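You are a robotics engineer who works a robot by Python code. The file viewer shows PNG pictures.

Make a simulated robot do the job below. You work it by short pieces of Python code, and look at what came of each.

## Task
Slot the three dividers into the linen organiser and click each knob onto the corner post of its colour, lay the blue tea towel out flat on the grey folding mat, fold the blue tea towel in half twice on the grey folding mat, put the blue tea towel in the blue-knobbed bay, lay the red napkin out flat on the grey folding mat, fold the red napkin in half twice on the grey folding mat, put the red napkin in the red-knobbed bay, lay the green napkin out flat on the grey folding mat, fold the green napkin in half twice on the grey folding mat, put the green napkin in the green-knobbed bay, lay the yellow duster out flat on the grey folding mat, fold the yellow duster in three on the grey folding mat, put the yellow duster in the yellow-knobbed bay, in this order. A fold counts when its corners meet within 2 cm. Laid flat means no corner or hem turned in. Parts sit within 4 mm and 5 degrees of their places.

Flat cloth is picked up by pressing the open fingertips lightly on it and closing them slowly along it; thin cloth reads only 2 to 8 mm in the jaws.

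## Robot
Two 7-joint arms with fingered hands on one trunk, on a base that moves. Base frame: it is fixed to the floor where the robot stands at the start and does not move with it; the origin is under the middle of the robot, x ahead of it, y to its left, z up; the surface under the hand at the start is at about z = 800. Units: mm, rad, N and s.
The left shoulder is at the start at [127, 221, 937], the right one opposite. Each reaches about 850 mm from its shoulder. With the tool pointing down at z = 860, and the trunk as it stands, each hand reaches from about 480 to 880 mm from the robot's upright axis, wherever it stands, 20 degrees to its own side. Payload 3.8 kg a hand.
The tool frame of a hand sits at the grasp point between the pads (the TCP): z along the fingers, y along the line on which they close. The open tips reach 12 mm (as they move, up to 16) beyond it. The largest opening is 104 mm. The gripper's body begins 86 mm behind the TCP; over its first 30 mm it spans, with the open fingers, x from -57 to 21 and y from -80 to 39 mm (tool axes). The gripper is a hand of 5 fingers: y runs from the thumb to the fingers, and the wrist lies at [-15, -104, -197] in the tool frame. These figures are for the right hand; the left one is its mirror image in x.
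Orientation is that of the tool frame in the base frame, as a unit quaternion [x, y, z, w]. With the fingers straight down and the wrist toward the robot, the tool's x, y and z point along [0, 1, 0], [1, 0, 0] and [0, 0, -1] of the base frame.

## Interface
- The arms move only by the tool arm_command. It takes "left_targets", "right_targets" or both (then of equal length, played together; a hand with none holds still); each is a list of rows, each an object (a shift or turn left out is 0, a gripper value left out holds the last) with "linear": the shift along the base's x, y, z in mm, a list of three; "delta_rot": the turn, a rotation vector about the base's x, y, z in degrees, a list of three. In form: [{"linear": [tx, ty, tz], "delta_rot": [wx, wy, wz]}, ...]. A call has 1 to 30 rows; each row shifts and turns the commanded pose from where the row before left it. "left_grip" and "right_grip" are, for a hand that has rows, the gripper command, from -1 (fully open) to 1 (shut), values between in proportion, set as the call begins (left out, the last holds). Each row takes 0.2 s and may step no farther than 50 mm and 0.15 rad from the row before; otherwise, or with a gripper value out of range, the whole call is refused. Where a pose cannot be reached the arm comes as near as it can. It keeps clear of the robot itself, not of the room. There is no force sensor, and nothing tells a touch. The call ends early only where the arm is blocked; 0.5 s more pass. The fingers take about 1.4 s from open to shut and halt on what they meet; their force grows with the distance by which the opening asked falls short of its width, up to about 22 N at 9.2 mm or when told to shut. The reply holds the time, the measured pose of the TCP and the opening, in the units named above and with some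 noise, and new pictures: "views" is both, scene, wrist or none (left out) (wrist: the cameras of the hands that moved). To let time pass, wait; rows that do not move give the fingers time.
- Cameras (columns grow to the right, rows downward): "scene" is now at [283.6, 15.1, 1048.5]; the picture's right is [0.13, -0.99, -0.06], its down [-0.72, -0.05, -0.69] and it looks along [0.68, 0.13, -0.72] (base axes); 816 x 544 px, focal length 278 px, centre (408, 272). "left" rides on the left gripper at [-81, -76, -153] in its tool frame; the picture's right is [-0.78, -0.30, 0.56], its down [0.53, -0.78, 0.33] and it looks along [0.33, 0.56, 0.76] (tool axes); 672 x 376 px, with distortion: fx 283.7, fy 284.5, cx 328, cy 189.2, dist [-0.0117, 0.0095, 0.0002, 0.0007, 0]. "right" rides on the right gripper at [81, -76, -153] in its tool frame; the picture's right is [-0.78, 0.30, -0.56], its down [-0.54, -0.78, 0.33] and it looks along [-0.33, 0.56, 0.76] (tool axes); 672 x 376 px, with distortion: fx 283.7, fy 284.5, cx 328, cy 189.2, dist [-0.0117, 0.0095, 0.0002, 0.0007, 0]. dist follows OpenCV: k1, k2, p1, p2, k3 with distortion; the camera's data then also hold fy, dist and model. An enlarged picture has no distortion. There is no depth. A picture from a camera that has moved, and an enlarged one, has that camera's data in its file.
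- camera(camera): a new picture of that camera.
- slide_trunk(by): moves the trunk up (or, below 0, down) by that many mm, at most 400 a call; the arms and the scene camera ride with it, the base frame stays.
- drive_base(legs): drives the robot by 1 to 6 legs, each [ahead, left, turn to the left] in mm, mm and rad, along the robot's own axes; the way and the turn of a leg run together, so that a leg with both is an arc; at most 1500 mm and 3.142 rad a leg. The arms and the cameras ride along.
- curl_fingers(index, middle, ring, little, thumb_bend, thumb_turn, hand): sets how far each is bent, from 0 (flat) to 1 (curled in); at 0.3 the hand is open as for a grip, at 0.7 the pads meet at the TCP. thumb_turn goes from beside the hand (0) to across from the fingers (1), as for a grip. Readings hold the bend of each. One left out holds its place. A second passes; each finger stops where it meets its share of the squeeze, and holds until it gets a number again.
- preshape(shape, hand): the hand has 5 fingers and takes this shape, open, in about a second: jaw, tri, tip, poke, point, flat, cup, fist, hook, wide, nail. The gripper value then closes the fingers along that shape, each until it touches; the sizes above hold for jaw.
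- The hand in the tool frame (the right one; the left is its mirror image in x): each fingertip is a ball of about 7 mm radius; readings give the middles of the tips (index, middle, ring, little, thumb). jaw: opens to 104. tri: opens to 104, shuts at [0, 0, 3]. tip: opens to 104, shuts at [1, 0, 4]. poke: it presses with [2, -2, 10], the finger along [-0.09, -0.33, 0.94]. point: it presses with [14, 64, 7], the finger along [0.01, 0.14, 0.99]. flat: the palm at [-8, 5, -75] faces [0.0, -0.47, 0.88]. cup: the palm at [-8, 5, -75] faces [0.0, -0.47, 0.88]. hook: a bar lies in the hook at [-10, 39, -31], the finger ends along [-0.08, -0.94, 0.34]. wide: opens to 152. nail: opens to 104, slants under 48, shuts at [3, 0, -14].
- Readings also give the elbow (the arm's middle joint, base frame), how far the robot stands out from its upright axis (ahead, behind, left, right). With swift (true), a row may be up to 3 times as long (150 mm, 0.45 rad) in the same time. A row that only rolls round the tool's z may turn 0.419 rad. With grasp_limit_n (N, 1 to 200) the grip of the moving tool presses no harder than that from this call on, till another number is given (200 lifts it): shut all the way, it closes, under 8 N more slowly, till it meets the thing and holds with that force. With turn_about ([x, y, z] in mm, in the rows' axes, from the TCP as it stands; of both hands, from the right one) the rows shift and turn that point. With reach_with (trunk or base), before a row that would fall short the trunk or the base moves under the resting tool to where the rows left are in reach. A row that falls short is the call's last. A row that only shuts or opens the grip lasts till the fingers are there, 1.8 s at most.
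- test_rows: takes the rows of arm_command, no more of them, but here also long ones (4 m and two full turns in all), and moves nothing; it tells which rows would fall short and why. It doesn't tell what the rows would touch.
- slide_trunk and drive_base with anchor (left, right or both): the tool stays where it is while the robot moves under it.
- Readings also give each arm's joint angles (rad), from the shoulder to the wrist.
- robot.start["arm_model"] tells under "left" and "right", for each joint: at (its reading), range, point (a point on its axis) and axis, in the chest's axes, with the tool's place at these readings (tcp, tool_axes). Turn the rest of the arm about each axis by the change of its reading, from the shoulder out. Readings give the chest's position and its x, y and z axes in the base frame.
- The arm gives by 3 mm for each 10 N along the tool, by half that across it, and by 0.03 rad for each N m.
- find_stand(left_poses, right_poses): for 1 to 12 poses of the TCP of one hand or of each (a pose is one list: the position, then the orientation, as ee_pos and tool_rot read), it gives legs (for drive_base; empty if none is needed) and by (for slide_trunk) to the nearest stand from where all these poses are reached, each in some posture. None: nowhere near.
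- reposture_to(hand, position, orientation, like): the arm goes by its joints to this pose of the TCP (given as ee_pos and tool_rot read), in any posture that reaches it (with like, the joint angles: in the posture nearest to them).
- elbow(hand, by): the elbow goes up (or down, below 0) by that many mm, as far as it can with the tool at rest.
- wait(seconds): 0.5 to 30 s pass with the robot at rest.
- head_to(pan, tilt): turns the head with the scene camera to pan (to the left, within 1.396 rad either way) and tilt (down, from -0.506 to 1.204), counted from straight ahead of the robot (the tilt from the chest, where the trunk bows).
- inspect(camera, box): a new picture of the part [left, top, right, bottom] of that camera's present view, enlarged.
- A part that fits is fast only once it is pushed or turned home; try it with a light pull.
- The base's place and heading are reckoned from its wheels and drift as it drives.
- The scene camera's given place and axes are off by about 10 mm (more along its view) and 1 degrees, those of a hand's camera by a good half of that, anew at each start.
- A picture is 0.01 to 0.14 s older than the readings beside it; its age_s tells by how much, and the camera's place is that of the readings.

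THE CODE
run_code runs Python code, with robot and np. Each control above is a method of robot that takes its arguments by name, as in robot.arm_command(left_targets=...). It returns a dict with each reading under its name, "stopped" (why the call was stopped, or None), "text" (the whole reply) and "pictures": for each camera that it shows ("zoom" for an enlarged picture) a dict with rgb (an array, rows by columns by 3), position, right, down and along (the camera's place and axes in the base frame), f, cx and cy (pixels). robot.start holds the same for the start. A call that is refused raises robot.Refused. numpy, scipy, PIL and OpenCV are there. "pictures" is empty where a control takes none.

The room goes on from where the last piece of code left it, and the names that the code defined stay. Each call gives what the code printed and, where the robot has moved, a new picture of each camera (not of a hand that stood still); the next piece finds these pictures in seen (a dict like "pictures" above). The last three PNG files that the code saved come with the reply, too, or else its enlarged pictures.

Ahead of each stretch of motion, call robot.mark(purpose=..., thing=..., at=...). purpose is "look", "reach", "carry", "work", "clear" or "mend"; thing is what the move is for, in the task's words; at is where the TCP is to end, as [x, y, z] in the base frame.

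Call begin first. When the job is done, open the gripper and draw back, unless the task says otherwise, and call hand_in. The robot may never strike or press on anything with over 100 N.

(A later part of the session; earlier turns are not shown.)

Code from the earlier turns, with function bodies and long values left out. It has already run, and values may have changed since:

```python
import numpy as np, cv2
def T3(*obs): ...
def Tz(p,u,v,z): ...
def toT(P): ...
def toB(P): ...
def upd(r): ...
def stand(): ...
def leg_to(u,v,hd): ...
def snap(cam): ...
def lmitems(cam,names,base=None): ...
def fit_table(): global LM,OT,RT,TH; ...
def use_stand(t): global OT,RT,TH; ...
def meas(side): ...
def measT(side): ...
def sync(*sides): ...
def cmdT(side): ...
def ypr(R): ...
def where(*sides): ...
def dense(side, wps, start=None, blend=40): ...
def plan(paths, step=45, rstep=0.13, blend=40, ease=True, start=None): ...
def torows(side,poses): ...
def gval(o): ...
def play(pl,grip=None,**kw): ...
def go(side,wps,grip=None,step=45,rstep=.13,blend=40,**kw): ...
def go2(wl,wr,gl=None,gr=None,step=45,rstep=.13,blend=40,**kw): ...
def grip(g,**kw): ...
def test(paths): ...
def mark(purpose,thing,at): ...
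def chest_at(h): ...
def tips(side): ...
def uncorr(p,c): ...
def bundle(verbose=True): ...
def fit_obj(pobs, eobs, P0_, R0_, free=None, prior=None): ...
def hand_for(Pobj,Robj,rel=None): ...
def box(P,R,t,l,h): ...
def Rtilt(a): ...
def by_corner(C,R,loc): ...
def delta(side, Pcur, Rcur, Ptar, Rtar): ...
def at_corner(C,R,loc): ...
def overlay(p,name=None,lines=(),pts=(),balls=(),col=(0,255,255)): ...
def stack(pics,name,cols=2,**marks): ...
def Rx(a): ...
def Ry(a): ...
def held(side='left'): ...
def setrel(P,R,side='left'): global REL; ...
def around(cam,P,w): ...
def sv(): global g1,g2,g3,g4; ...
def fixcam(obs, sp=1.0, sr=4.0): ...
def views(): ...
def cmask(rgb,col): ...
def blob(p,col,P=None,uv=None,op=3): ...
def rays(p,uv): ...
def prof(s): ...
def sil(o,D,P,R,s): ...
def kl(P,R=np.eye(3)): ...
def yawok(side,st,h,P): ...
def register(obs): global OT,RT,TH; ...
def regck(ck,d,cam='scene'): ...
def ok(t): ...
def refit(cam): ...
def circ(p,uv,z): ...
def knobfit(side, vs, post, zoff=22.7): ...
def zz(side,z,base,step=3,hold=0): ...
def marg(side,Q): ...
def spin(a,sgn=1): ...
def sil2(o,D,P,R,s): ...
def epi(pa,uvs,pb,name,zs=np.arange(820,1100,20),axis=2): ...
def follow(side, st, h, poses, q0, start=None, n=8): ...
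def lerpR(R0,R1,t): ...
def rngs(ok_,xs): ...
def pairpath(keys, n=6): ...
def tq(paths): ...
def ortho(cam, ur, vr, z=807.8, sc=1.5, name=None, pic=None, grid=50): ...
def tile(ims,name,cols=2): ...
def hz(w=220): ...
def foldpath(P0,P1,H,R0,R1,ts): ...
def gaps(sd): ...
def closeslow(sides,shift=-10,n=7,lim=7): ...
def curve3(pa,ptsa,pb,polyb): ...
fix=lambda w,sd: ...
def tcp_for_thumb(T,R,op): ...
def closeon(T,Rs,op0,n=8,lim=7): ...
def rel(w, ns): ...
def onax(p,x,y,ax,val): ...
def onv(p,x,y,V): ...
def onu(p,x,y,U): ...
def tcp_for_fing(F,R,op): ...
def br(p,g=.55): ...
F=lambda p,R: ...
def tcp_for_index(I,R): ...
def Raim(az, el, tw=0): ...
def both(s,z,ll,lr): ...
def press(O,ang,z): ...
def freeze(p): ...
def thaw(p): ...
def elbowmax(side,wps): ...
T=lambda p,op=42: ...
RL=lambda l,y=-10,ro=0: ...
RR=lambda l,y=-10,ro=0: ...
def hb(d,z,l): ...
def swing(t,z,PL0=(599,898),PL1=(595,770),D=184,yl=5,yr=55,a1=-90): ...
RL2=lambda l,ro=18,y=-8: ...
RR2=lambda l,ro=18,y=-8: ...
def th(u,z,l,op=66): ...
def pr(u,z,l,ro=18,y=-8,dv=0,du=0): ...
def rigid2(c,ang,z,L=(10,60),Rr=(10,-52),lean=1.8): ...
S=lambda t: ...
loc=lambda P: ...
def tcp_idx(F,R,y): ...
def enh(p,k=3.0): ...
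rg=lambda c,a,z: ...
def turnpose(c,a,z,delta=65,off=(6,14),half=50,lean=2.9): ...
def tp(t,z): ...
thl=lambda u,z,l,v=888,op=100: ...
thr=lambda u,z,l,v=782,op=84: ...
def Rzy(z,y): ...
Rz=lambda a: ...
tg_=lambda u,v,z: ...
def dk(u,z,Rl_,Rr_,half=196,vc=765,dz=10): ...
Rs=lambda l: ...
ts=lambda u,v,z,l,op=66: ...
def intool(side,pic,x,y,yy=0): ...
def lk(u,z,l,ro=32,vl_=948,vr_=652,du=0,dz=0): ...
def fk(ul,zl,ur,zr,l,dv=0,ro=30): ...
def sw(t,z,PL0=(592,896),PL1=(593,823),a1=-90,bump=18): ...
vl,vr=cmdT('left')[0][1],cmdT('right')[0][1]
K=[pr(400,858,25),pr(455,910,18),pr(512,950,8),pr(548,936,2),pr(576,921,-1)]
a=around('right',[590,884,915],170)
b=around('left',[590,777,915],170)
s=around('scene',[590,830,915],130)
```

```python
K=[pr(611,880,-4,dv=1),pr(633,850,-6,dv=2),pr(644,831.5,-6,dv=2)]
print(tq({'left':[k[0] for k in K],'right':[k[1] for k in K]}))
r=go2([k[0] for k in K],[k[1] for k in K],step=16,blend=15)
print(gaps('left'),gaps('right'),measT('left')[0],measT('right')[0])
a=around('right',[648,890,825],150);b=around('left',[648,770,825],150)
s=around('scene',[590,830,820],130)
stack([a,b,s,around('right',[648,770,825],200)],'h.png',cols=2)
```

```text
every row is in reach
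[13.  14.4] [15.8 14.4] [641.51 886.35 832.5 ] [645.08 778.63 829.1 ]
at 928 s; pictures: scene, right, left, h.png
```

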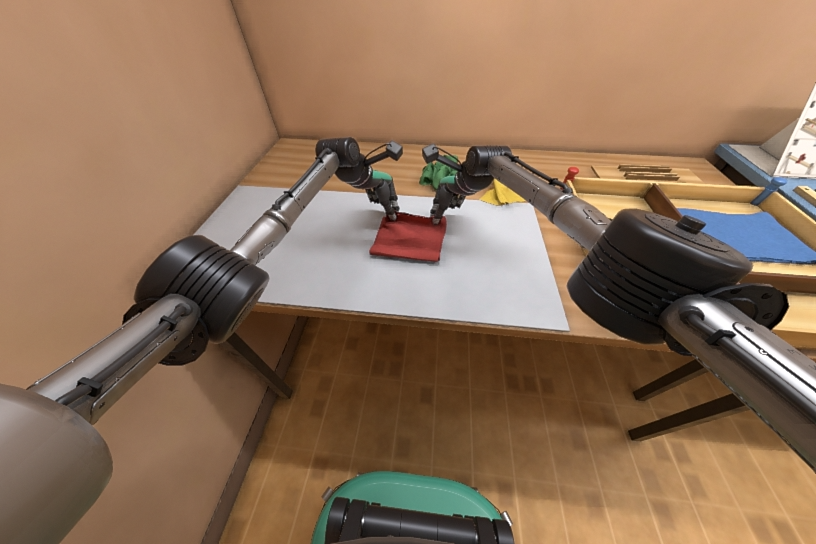

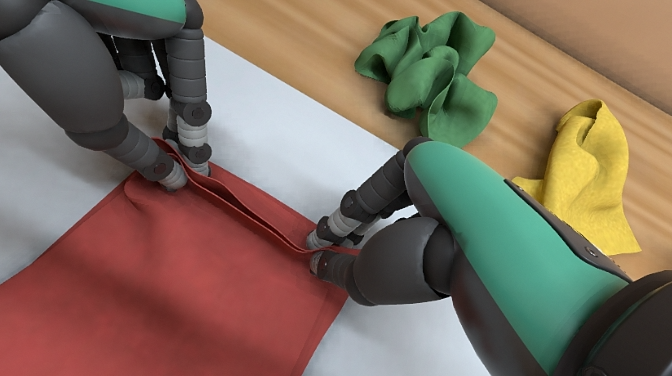

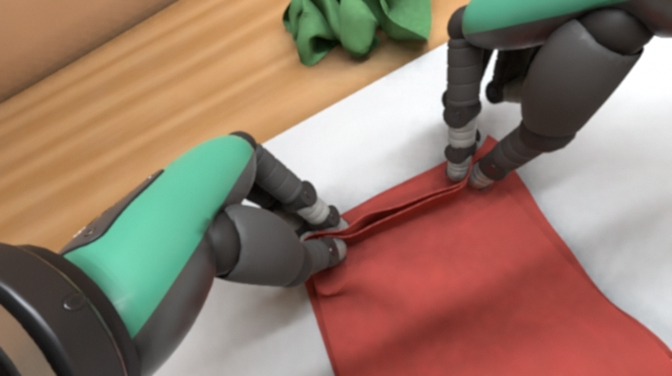

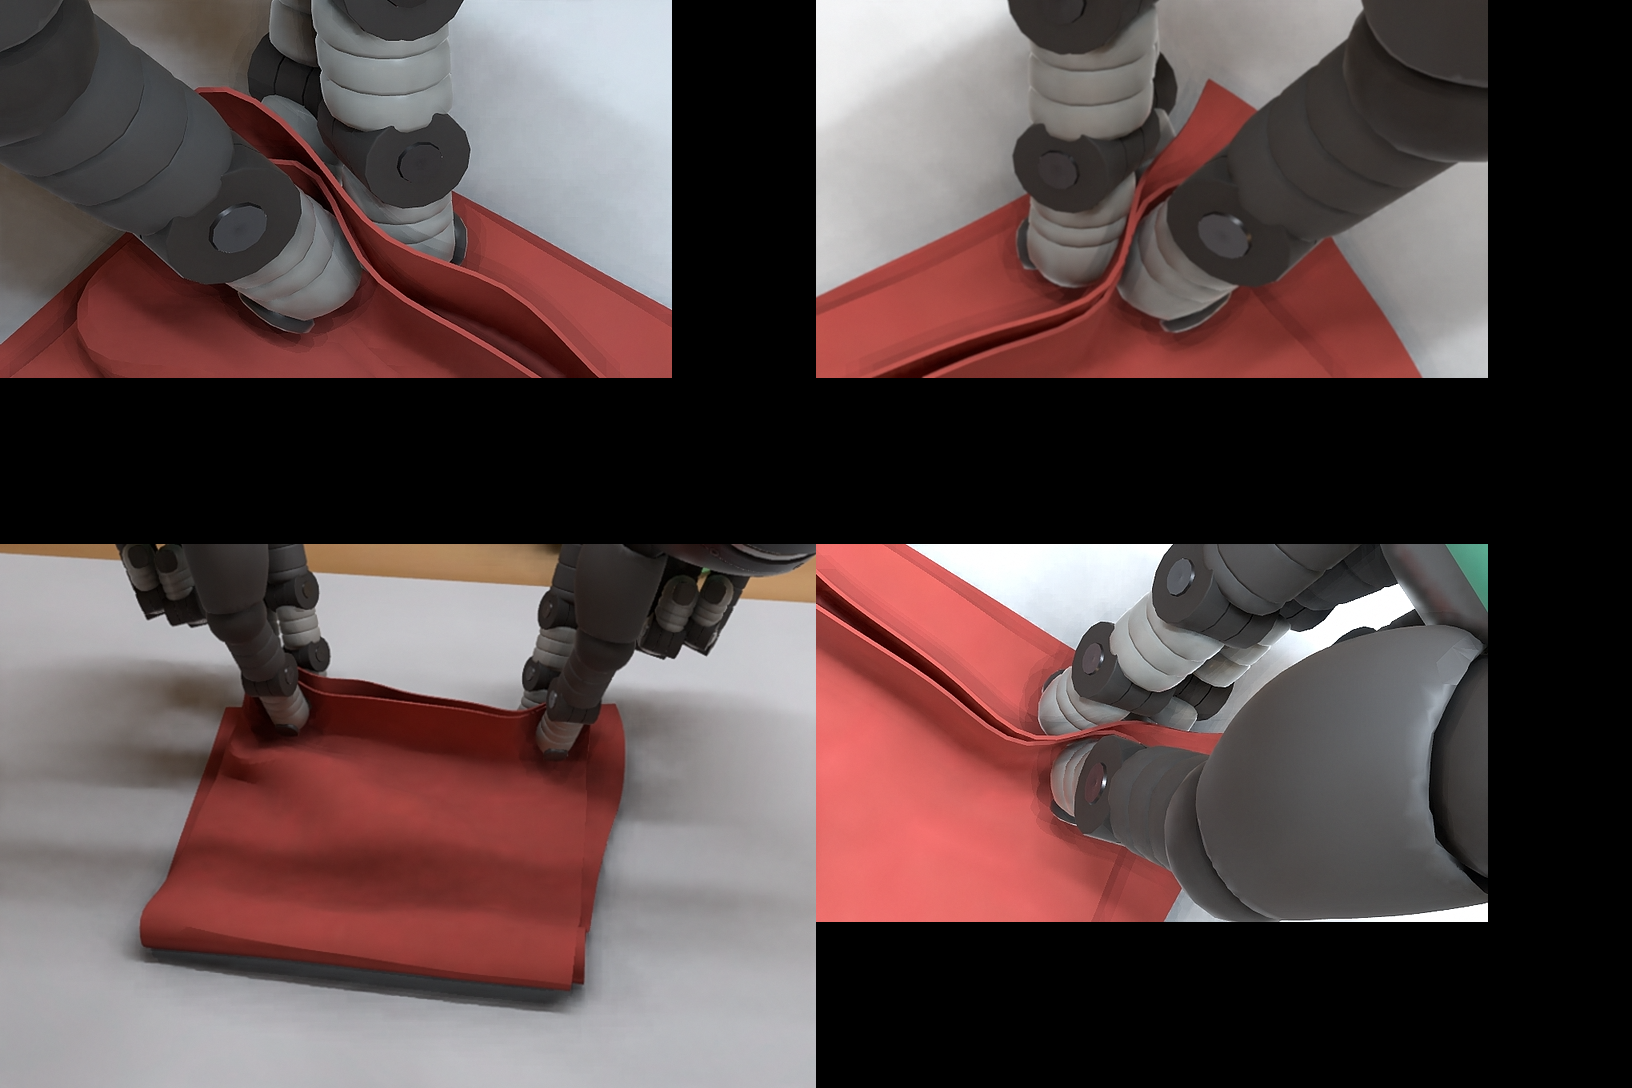

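```python
print('far edge (right cam)',Tz(a,455,193,809),Tz(a,670,308,809))
print('far edge (left cam)',Tz(b,2,296,809),Tz(b,212,197,809))
print('lower left edge',Tz(a,2,340,812),Tz(a,133,236,812),'scene',Tz(s,226,163,818),Tz(s,180,300,812))
print('flap left edge',Tz(a,78,315,820),'scene',Tz(s,228,205,820),Tz(s,195,280,818))
print('flap right top hem',Tz(s,587,240,817),Tz(s,585,330,817),'2nd',Tz(s,624,215,818),Tz(s,597,330,815),Tz(s,572,440,812),Tz(s,585,437,812))
print('nose',Tz(s,143,395,815),Tz(s,572,440,815))
for nm,(pa,x,y),(pb,x2,y2) in [('dog',(s,619,160),(b,394,80))]:
    print(nm,T3((pa,x,y),(pb,x2,y2)))
```

```text
far edge (right cam) [662.68 883.08 809.  ] [663.77 843.38 809.  ]
far edge (left cam) [664.78 818.34 809.  ] [662.72 779.37 809.  ]
lower left edge [608.7  917.23 812.  ] [630.33 914.45 812.  ] scene [653.24 914.81 818.  ] [575.36 920.19 812.  ]
flap left edge [615.45 907.53 820.  ] scene [624.32 908.93 820.  ] [580.85 914.73 818.  ]
flap right top hem [621.5  763.97 817.  ] [569.72 762.95 817.  ] 2nd [637.15 749.73 818.  ] [572.32 758.33 815.  ] [517.11 765.39 812.  ] [519.09 760.77 812.  ]
nose [520.25 923.41 815.  ] [514.31 765.51 815.  ]
dog (array([658.24, 753.49, 828.54]), [0.3, 0.3])
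at 928 s; pictures: none, as the robot has not moved
```

```python
mark('clear','red napkin',[640,830,880])
K=[pr(644.5,832.5,-6,dv=3),pr(645,834,-5.5,dv=3.5),pr(646,837,-5,dv=3.5),pr(648,842,-3.5,dv=3.5),pr(650,850,-2,dv=3.5),pr(650,862,-1,dv=3.5),pr(646,878,0,dv=3.5)]
print(tq({'left':[k[0] for k in K],'right':[k[1] for k in K]}))
r=play({'left':[k[0] for k in K],'right':[k[1] for k in K]},{'left':44,'right':44},grasp_limit_n=200)
a=around('right',[655,900,815],150);b=around('left',[655,760,815],150)
s=around('scene',[590,830,820],130)
stack([a,b,s,around('right',[655,770,815],200)],'h.png',cols=2)
im,raw,f=ortho('scene',(460,720),(700,960),z=814,sc=3,name='o.png')
```

```text
every row is in reach
at 930 s; pictures: scene, right, left, h.png, o.png
```

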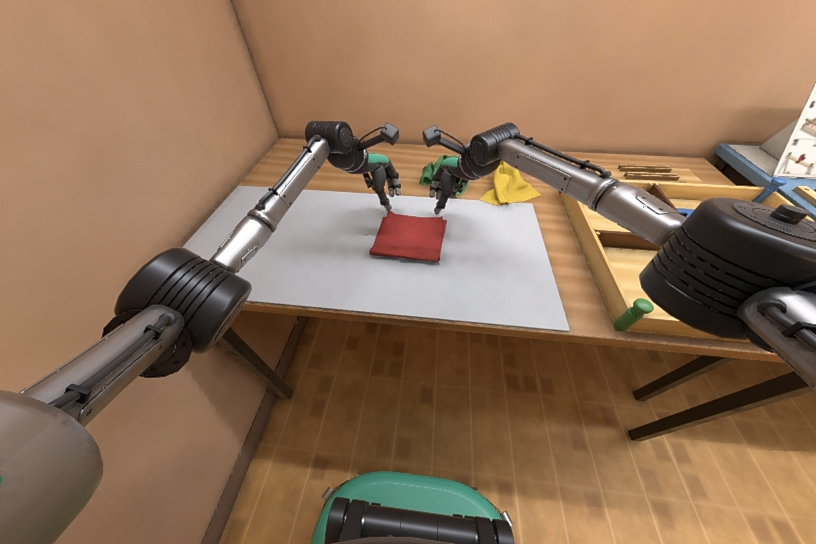

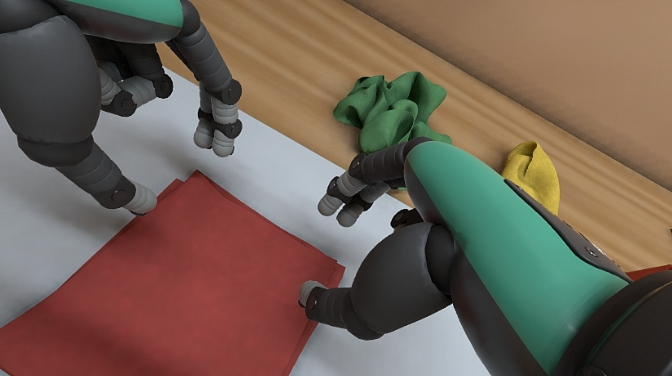

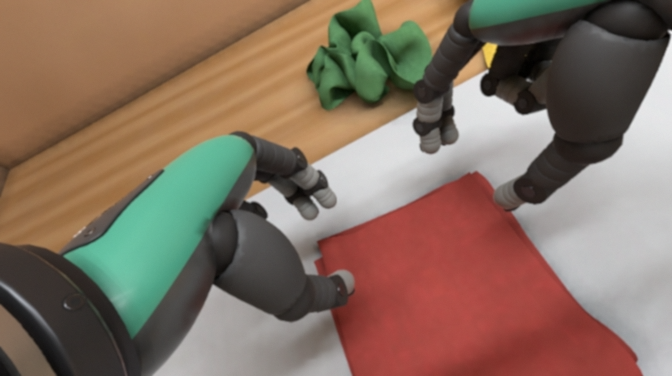

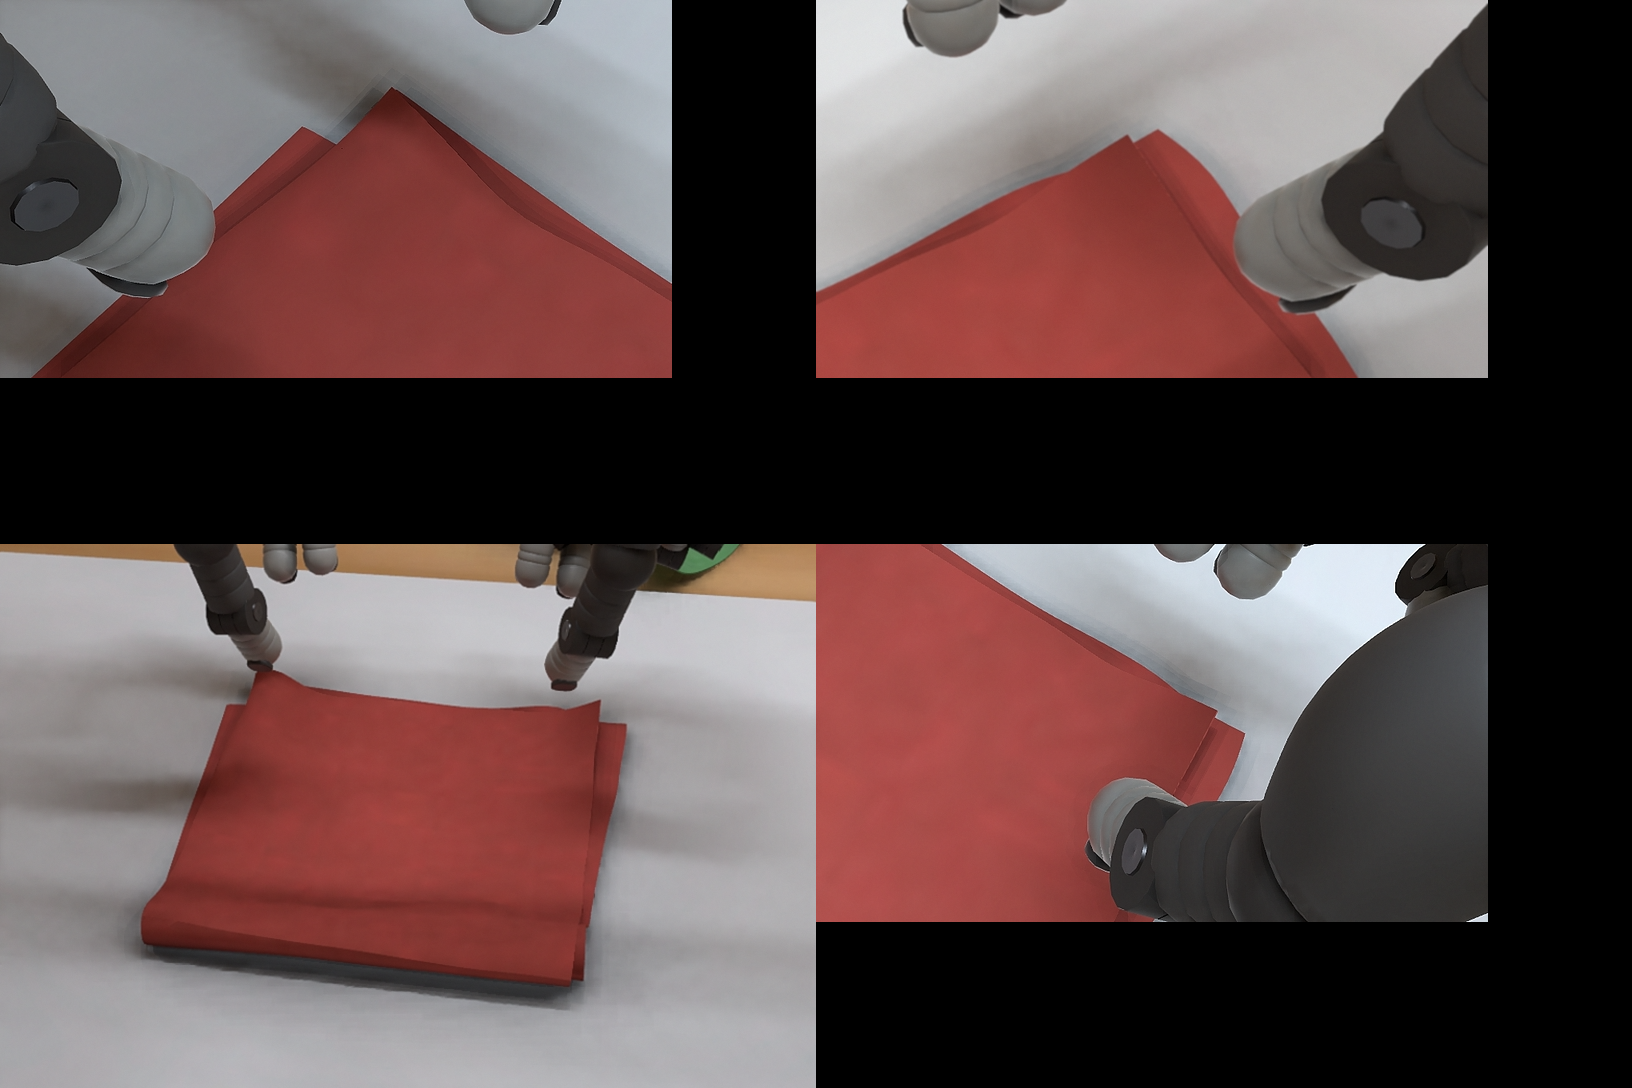

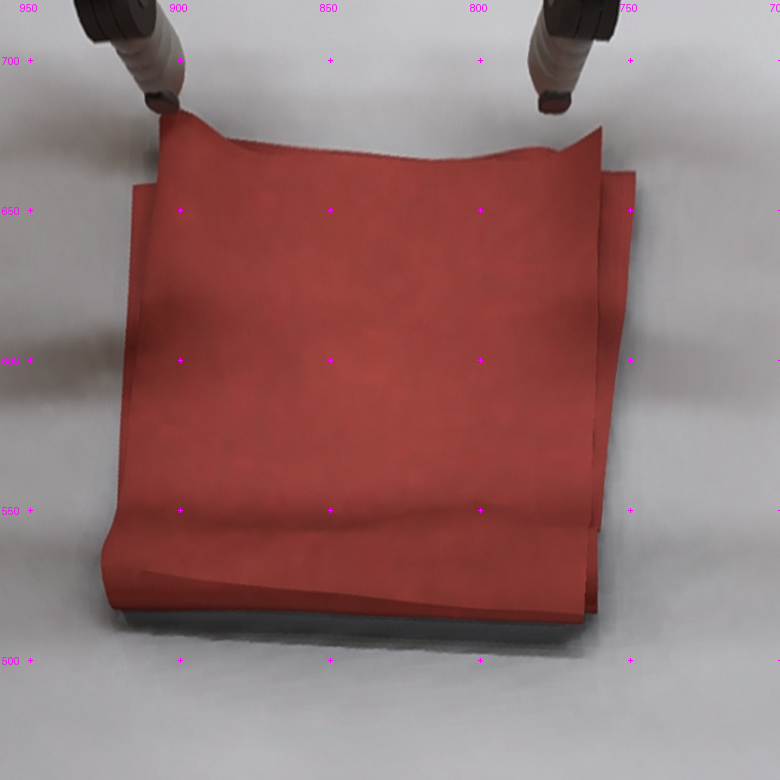

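```python
d=around('right',[655,770,815],200)
print('top',T3((s,601,157),(b,312,135),(d,401,167)))
print('2nd',T3((s,626,181),(b,342,130),(d,429,190)))
print('crease low',T3((s,227,162),(a,303,127)),'crease top',T3((s,260,128),(a,392,88)))
stack([around('scene',[660,760,815],45),around('left',[660,758,815],70),around('right',[660,758,815],70),around('left',[660,910,815],100)],'h.png',cols=2)
```

```text
top (array([664.45, 759.63, 823.79]), [0.2, 0.4, 0.5])
2nd (array([668.72, 747.69, 808.96]), [0.5, 0.4, 0.8])
crease low (array([665.71, 917.21, 807.15]), [0.4, 0.4]) crease top (array([677.54, 904.59, 817.31]), [0.1, 0.1])
at 930 s; pictures: h.png
```

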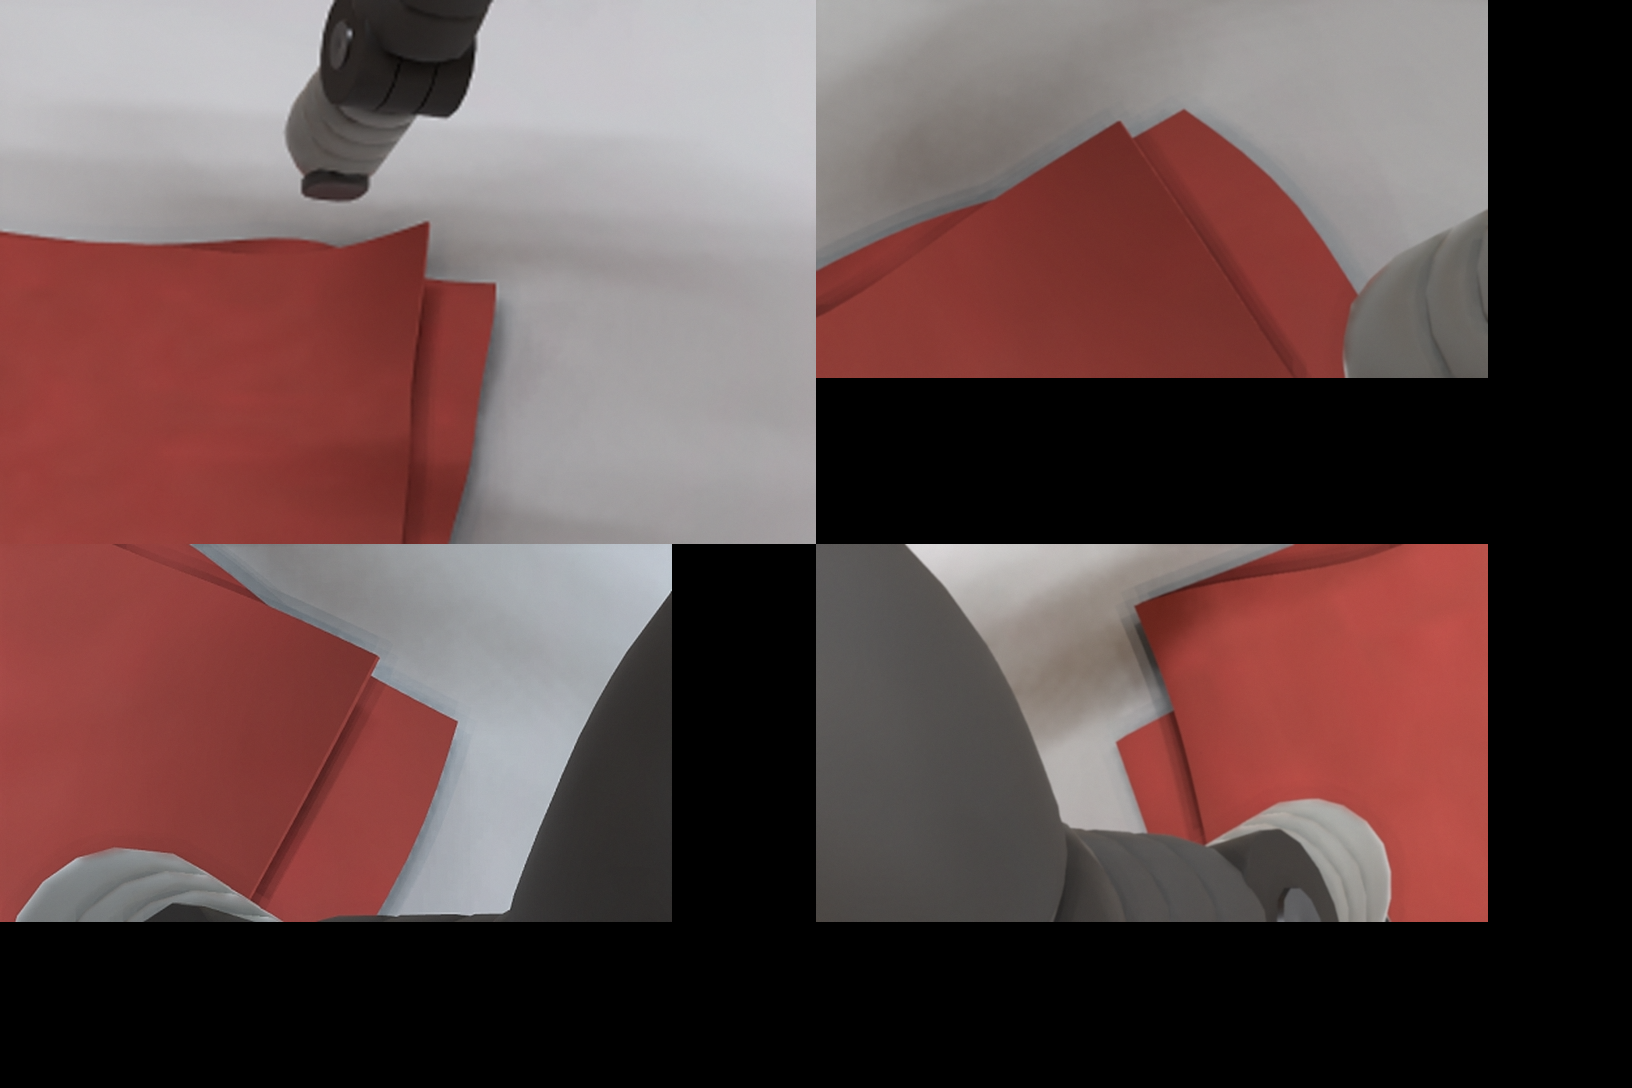

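```python
s1=around('scene',[660,760,815],45);b1=around('left',[660,758,815],70);d1=around('right',[660,758,815],70)
print(curve3(b1,[(304,121),(340,172),(380,228),(430,298),(480,365)],d1,[(379,113),(340,190),(300,270),(252,354)]))
print(curve3(b1,[(368,110),(420,146),(470,191),(510,244),(543,294)],d1,[(457,177),(440,250),(415,312),(385,368)]))
```

```text
(304, 121) [  0. 376. 119.] [665.6 758.4 820.5]
(340, 172) [  0. 348. 174.] [660.3 758.5 819.1]
(380, 228) [  0. 315. 240.] [654.3 758.6 817.7]
(430, 298) [  0. 274. 316.] [646.8 759.1 816.8]
(480, 365) [  2. 252. 354.] [641.2 759.6 816.9]
[[665.63 758.43 820.45]
 [660.32 758.5  819.09]
 [654.25 758.6  817.66]
 [646.79 759.1  816.83]
 [641.15 759.61 816.91]]
(368, 110) [  0. 456. 183.] [670.3 746.  804.9]
(420, 146) [  0. 442. 241.] [663.9 745.5 806.7]
(470, 191) [  0. 418. 304.] [657.  745.8 808.3]
(510, 244) [  0. 388. 363.] [650.9 746.3 808. ]
(543, 294) [  2. 385. 368.] [648.2 746.3 806.9]
[[670.28 746.02 804.91]
 [663.89 745.55 806.7 ]
 [656.96 745.77 808.31]
 [650.86 746.26 807.95]
 [648.17 746.3  806.94]]
at 930 s; pictures: 2788_zoom.png, 2790_zoom.png, 2792_zoom.png
```

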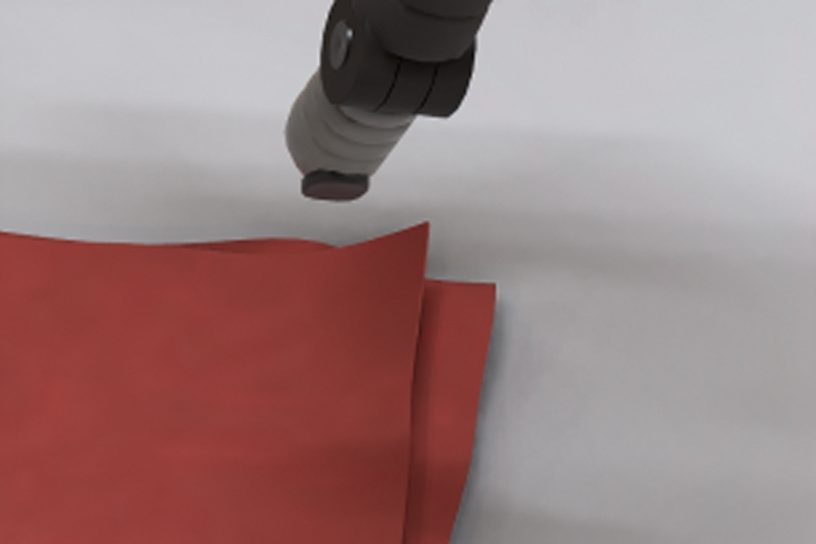

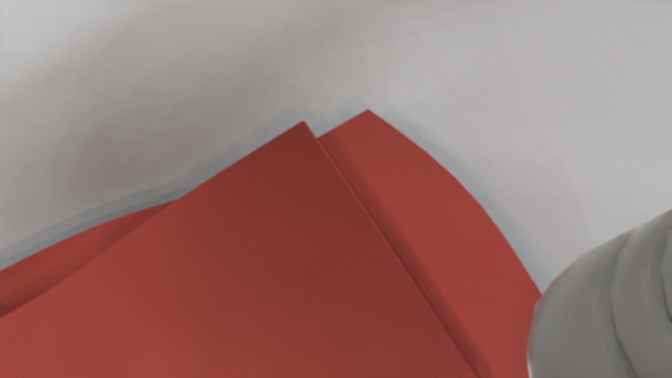

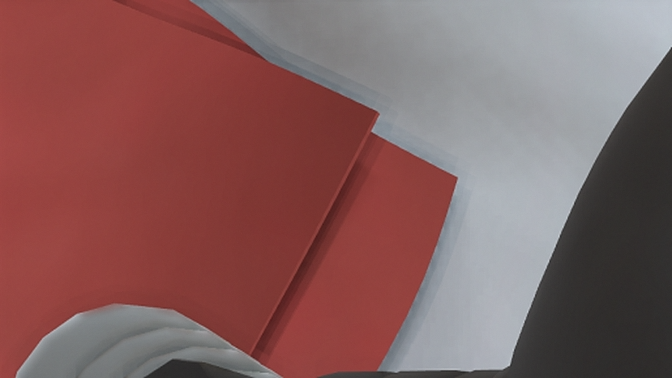

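```python
def tipsat(P,R,op,side):
    sx=1 if side=='right' else -1
    T=np.array([[6*sx,op/2+7,3],[-11*sx,op/2+7,4],[0,-(op/2+7.5),2.7]])
    return (np.array(P)+T@R.T).round(1)
print(np.round(toT(tips('right')),1)[[0,1,4]],tipsat(*measT('right'),44,'right'))
Rl,Rr_=RL2(1.0),RR2(1.0)
def tcp_for_tip(i,T,R,op,side):
    return np.array(T,float)-(tipsat([0,0,0],R,op,side)[i])
Pr=tcp_for_tip(1,[658,764,812],Rr_,44,'right');Pl=tcp_for_tip(1,[665,897,812],Rl,44,'left')
print(Pr,Pl,tipsat(Pr,Rr_,44,'right'),tipsat(Pl,Rl,44,'left'))
print(tipsat(*rg((597,838),0,818.4)[1],90,'right'),tipsat(*rg((597,838),0,818.4)[0],90,'left'))
```

```text
[[674.8 791.7 876. ]
 [677.1 776.  870.5]
 [616.  775.3 874.8]] [[675.  788.6 876.1]
 [676.8 772.8 870. ]
 [617.6 775.7 875.1]]
[627.9 769.1 818.7] [634.9 891.9 818.7] [[655.7 779.7 818.2]
 [658.  764.  812. ]
 [598.6 765.8 815.6]] [[662.7 881.3 818.2]
 [665.  897.  812. ]
 [605.6 895.2 815.6]]
[[655.6 799.8 819. ]
 [658.  784.1 812.8]
 [553.  779.5 814.2]] [[655.6 874.2 819. ]
 [658.  889.9 812.8]
 [553.  894.5 814.2]]
at 930 s; pictures: none, as the robot has not moved
```

```python
Rl,Rr_=RL2(-2),RR2(-2)
Pr=tcp_for_tip(1,[658,765,814.5],Rr_,44,'right')-[0,1.5,0];Pl=tcp_for_tip(1,[664,896,813.5],Rl,44,'left')-[-2,1.5,0]
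up=np.array([0,0,1.])
mark('work','red napkin',(Pr+Pl)/2)
wl=[(Pl+22*up,Rl),(Pl,Rl)];wr=[(Pr+22*up,Rr_),(Pr,Rr_)]
print(tq({'left':wl,'right':wr}))
r=go2(wl,wr,step=14,blend=8)
r=play({'left':[(Pl,Rl)]*3+[(Pl+z*up,Rl) for z in (3,8,16,26)],'right':[(Pr,Rr_)]*3+[(Pr+z*up,Rr_) for z in (3,8,16,26)]})
s1=around('scene',[660,760,815],60);b1=around('left',[660,758,815],90);d1=around('right',[660,758,815],120);a1=around('right',[668,908,812],90);s2=around('scene',[668,908,812],60)
stack([s1,b1,d1,a1,s2],'h.png',cols=2)
```

```text
every row is in reach
at 934 s; pictures: scene, right, left, h.png
```

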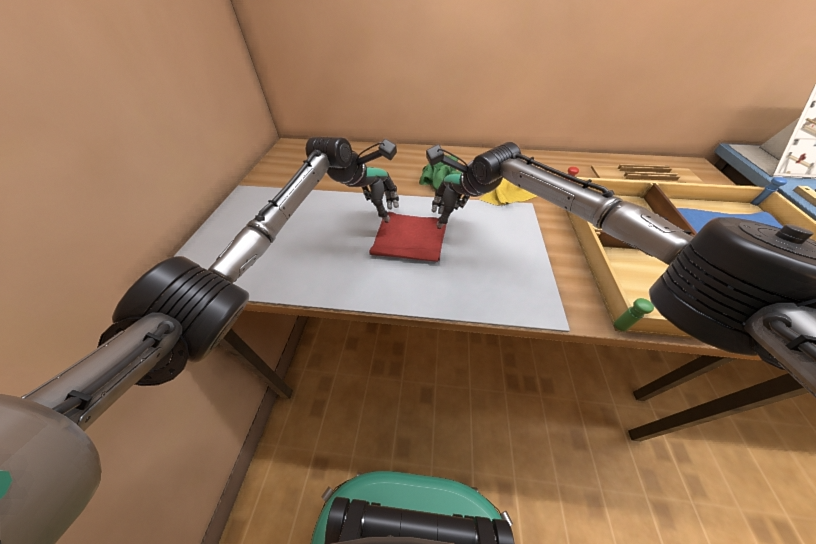

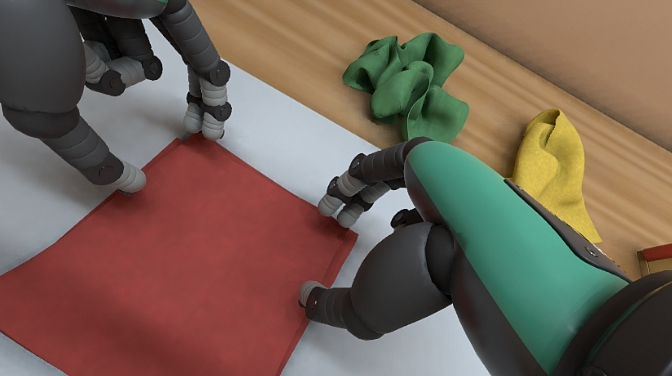

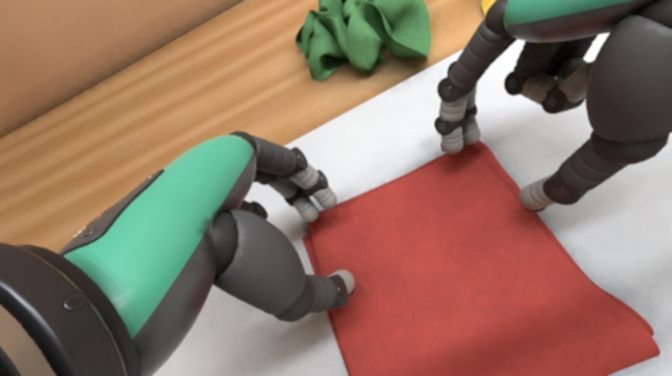

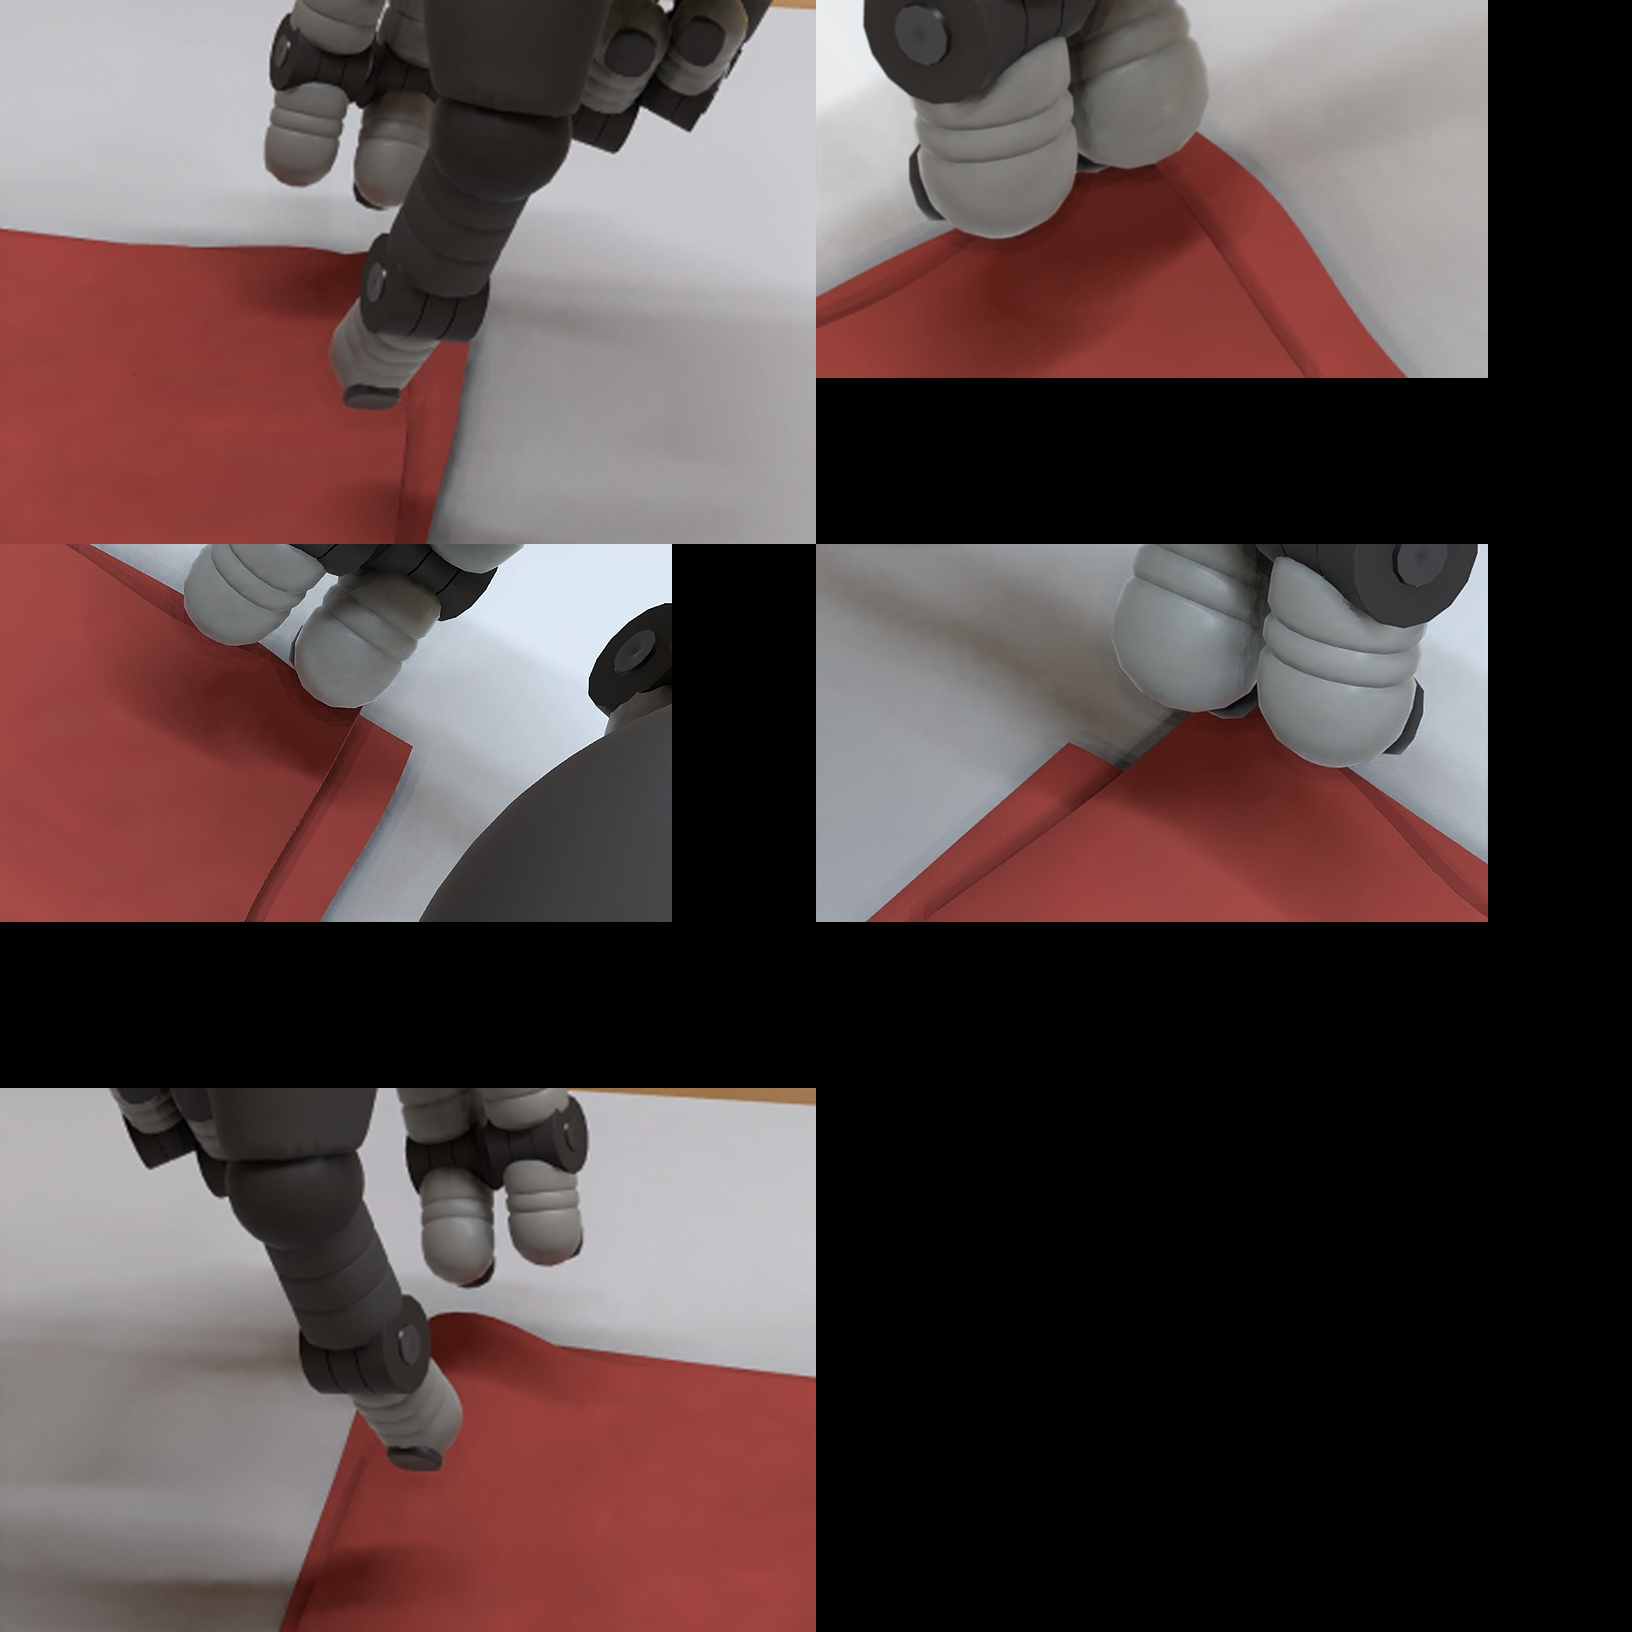

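```python
mark('reach','red napkin',[598,838,819])
c0=(588,837)
p=rg(c0,0,852)
r=go2([p[0]],[p[1]],gl=90,gr=90,step=8)
s1=around('scene',[660,760,815],60);b1=around('left',[660,758,815],90);d1=around('right',[660,758,815],120);a1=around('right',[668,908,812],90);s2=around('scene',[668,908,812],60)
stack([s1,b1,d1,a1,s2],'h.png',cols=2)
```

```text
at 936 s; pictures: scene, right, left, h.png
```

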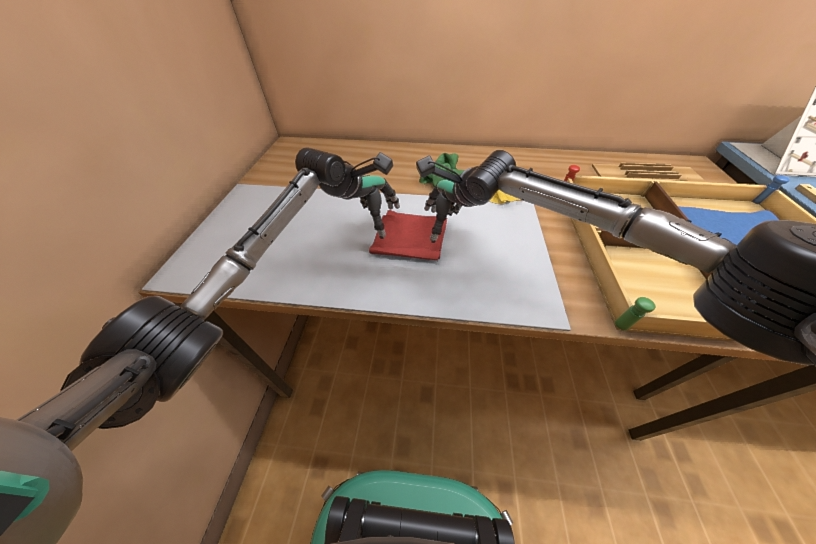

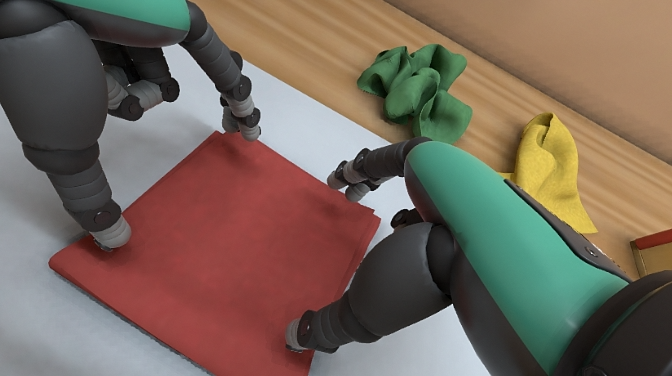

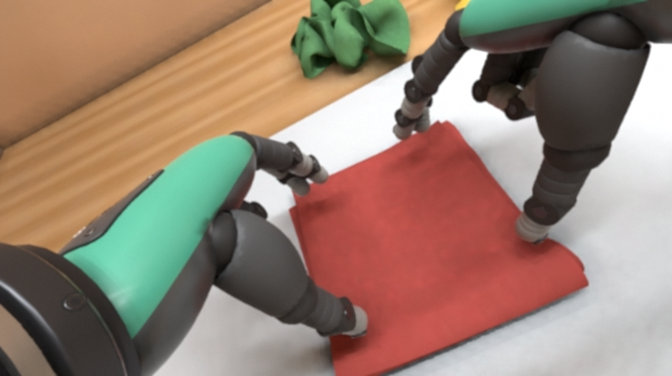

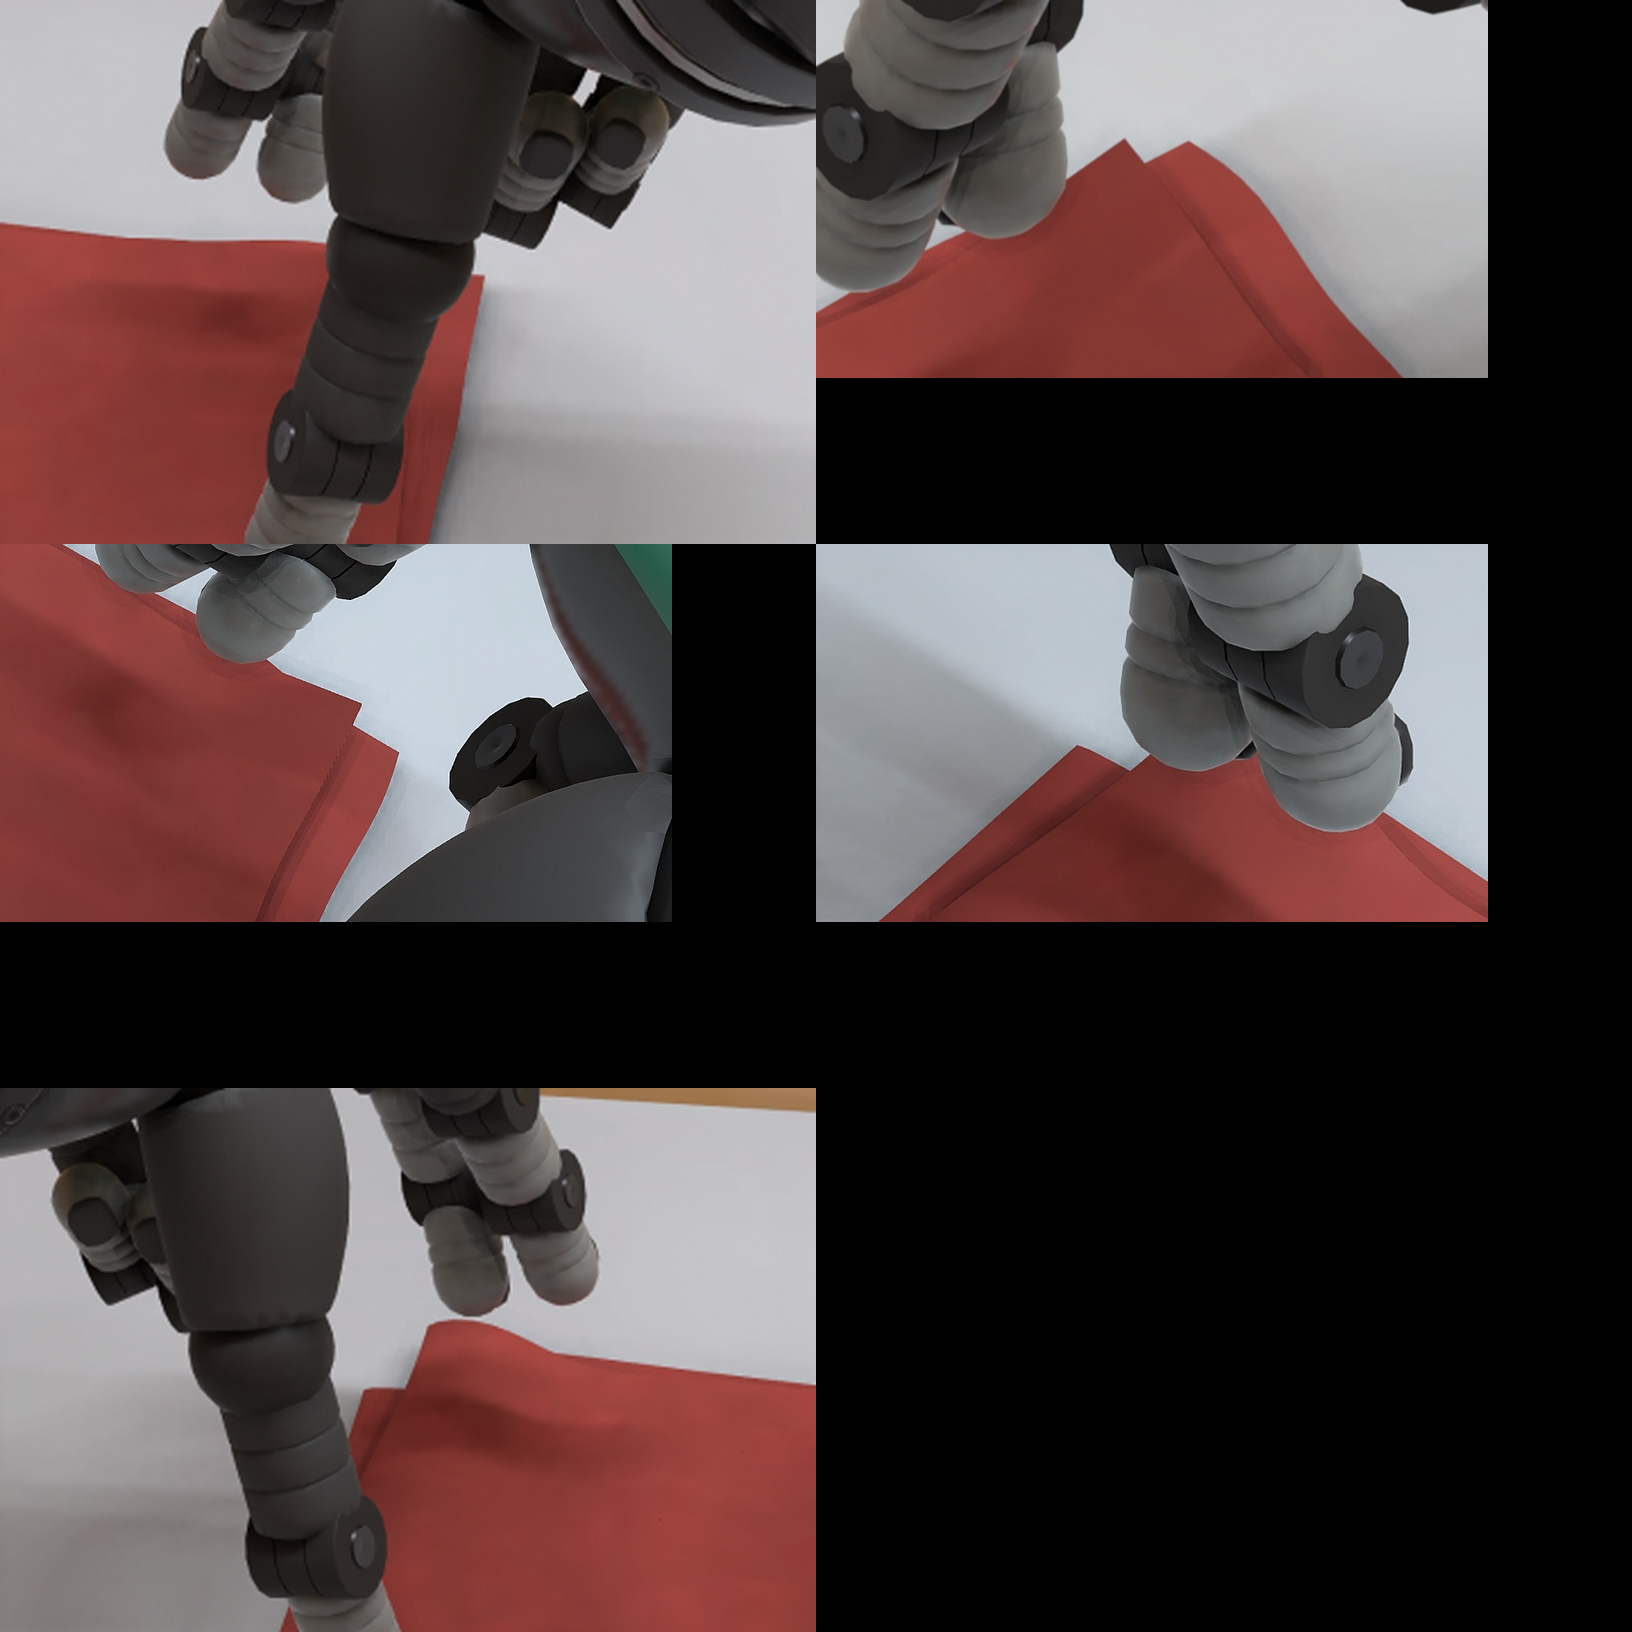

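```python
A=T3((b1,309,139),(d1,361,160));B=T3((b1,373,141),(d1,399,209));print(A,B,np.linalg.norm(A[0]-B[0]))
print(T3((b1,373,141),(d1,399,209),(s1,484,276)))
print('crease low',T3((s2,364,302),(a1,262,202)))
```

```text
(array([668.26, 756.37, 815.29]), [0.7, 0.7]) (array([671.7 , 744.44, 803.78]), [0.7, 0.7]) 16.9353637827936
(array([667.93, 746.74, 809.33]), [0.8, 1.2, 0.4])
crease low (array([664.62, 916.97, 807.9 ]), [0.9, 0.9])
at 936 s; pictures: none, as the robot has not moved
```

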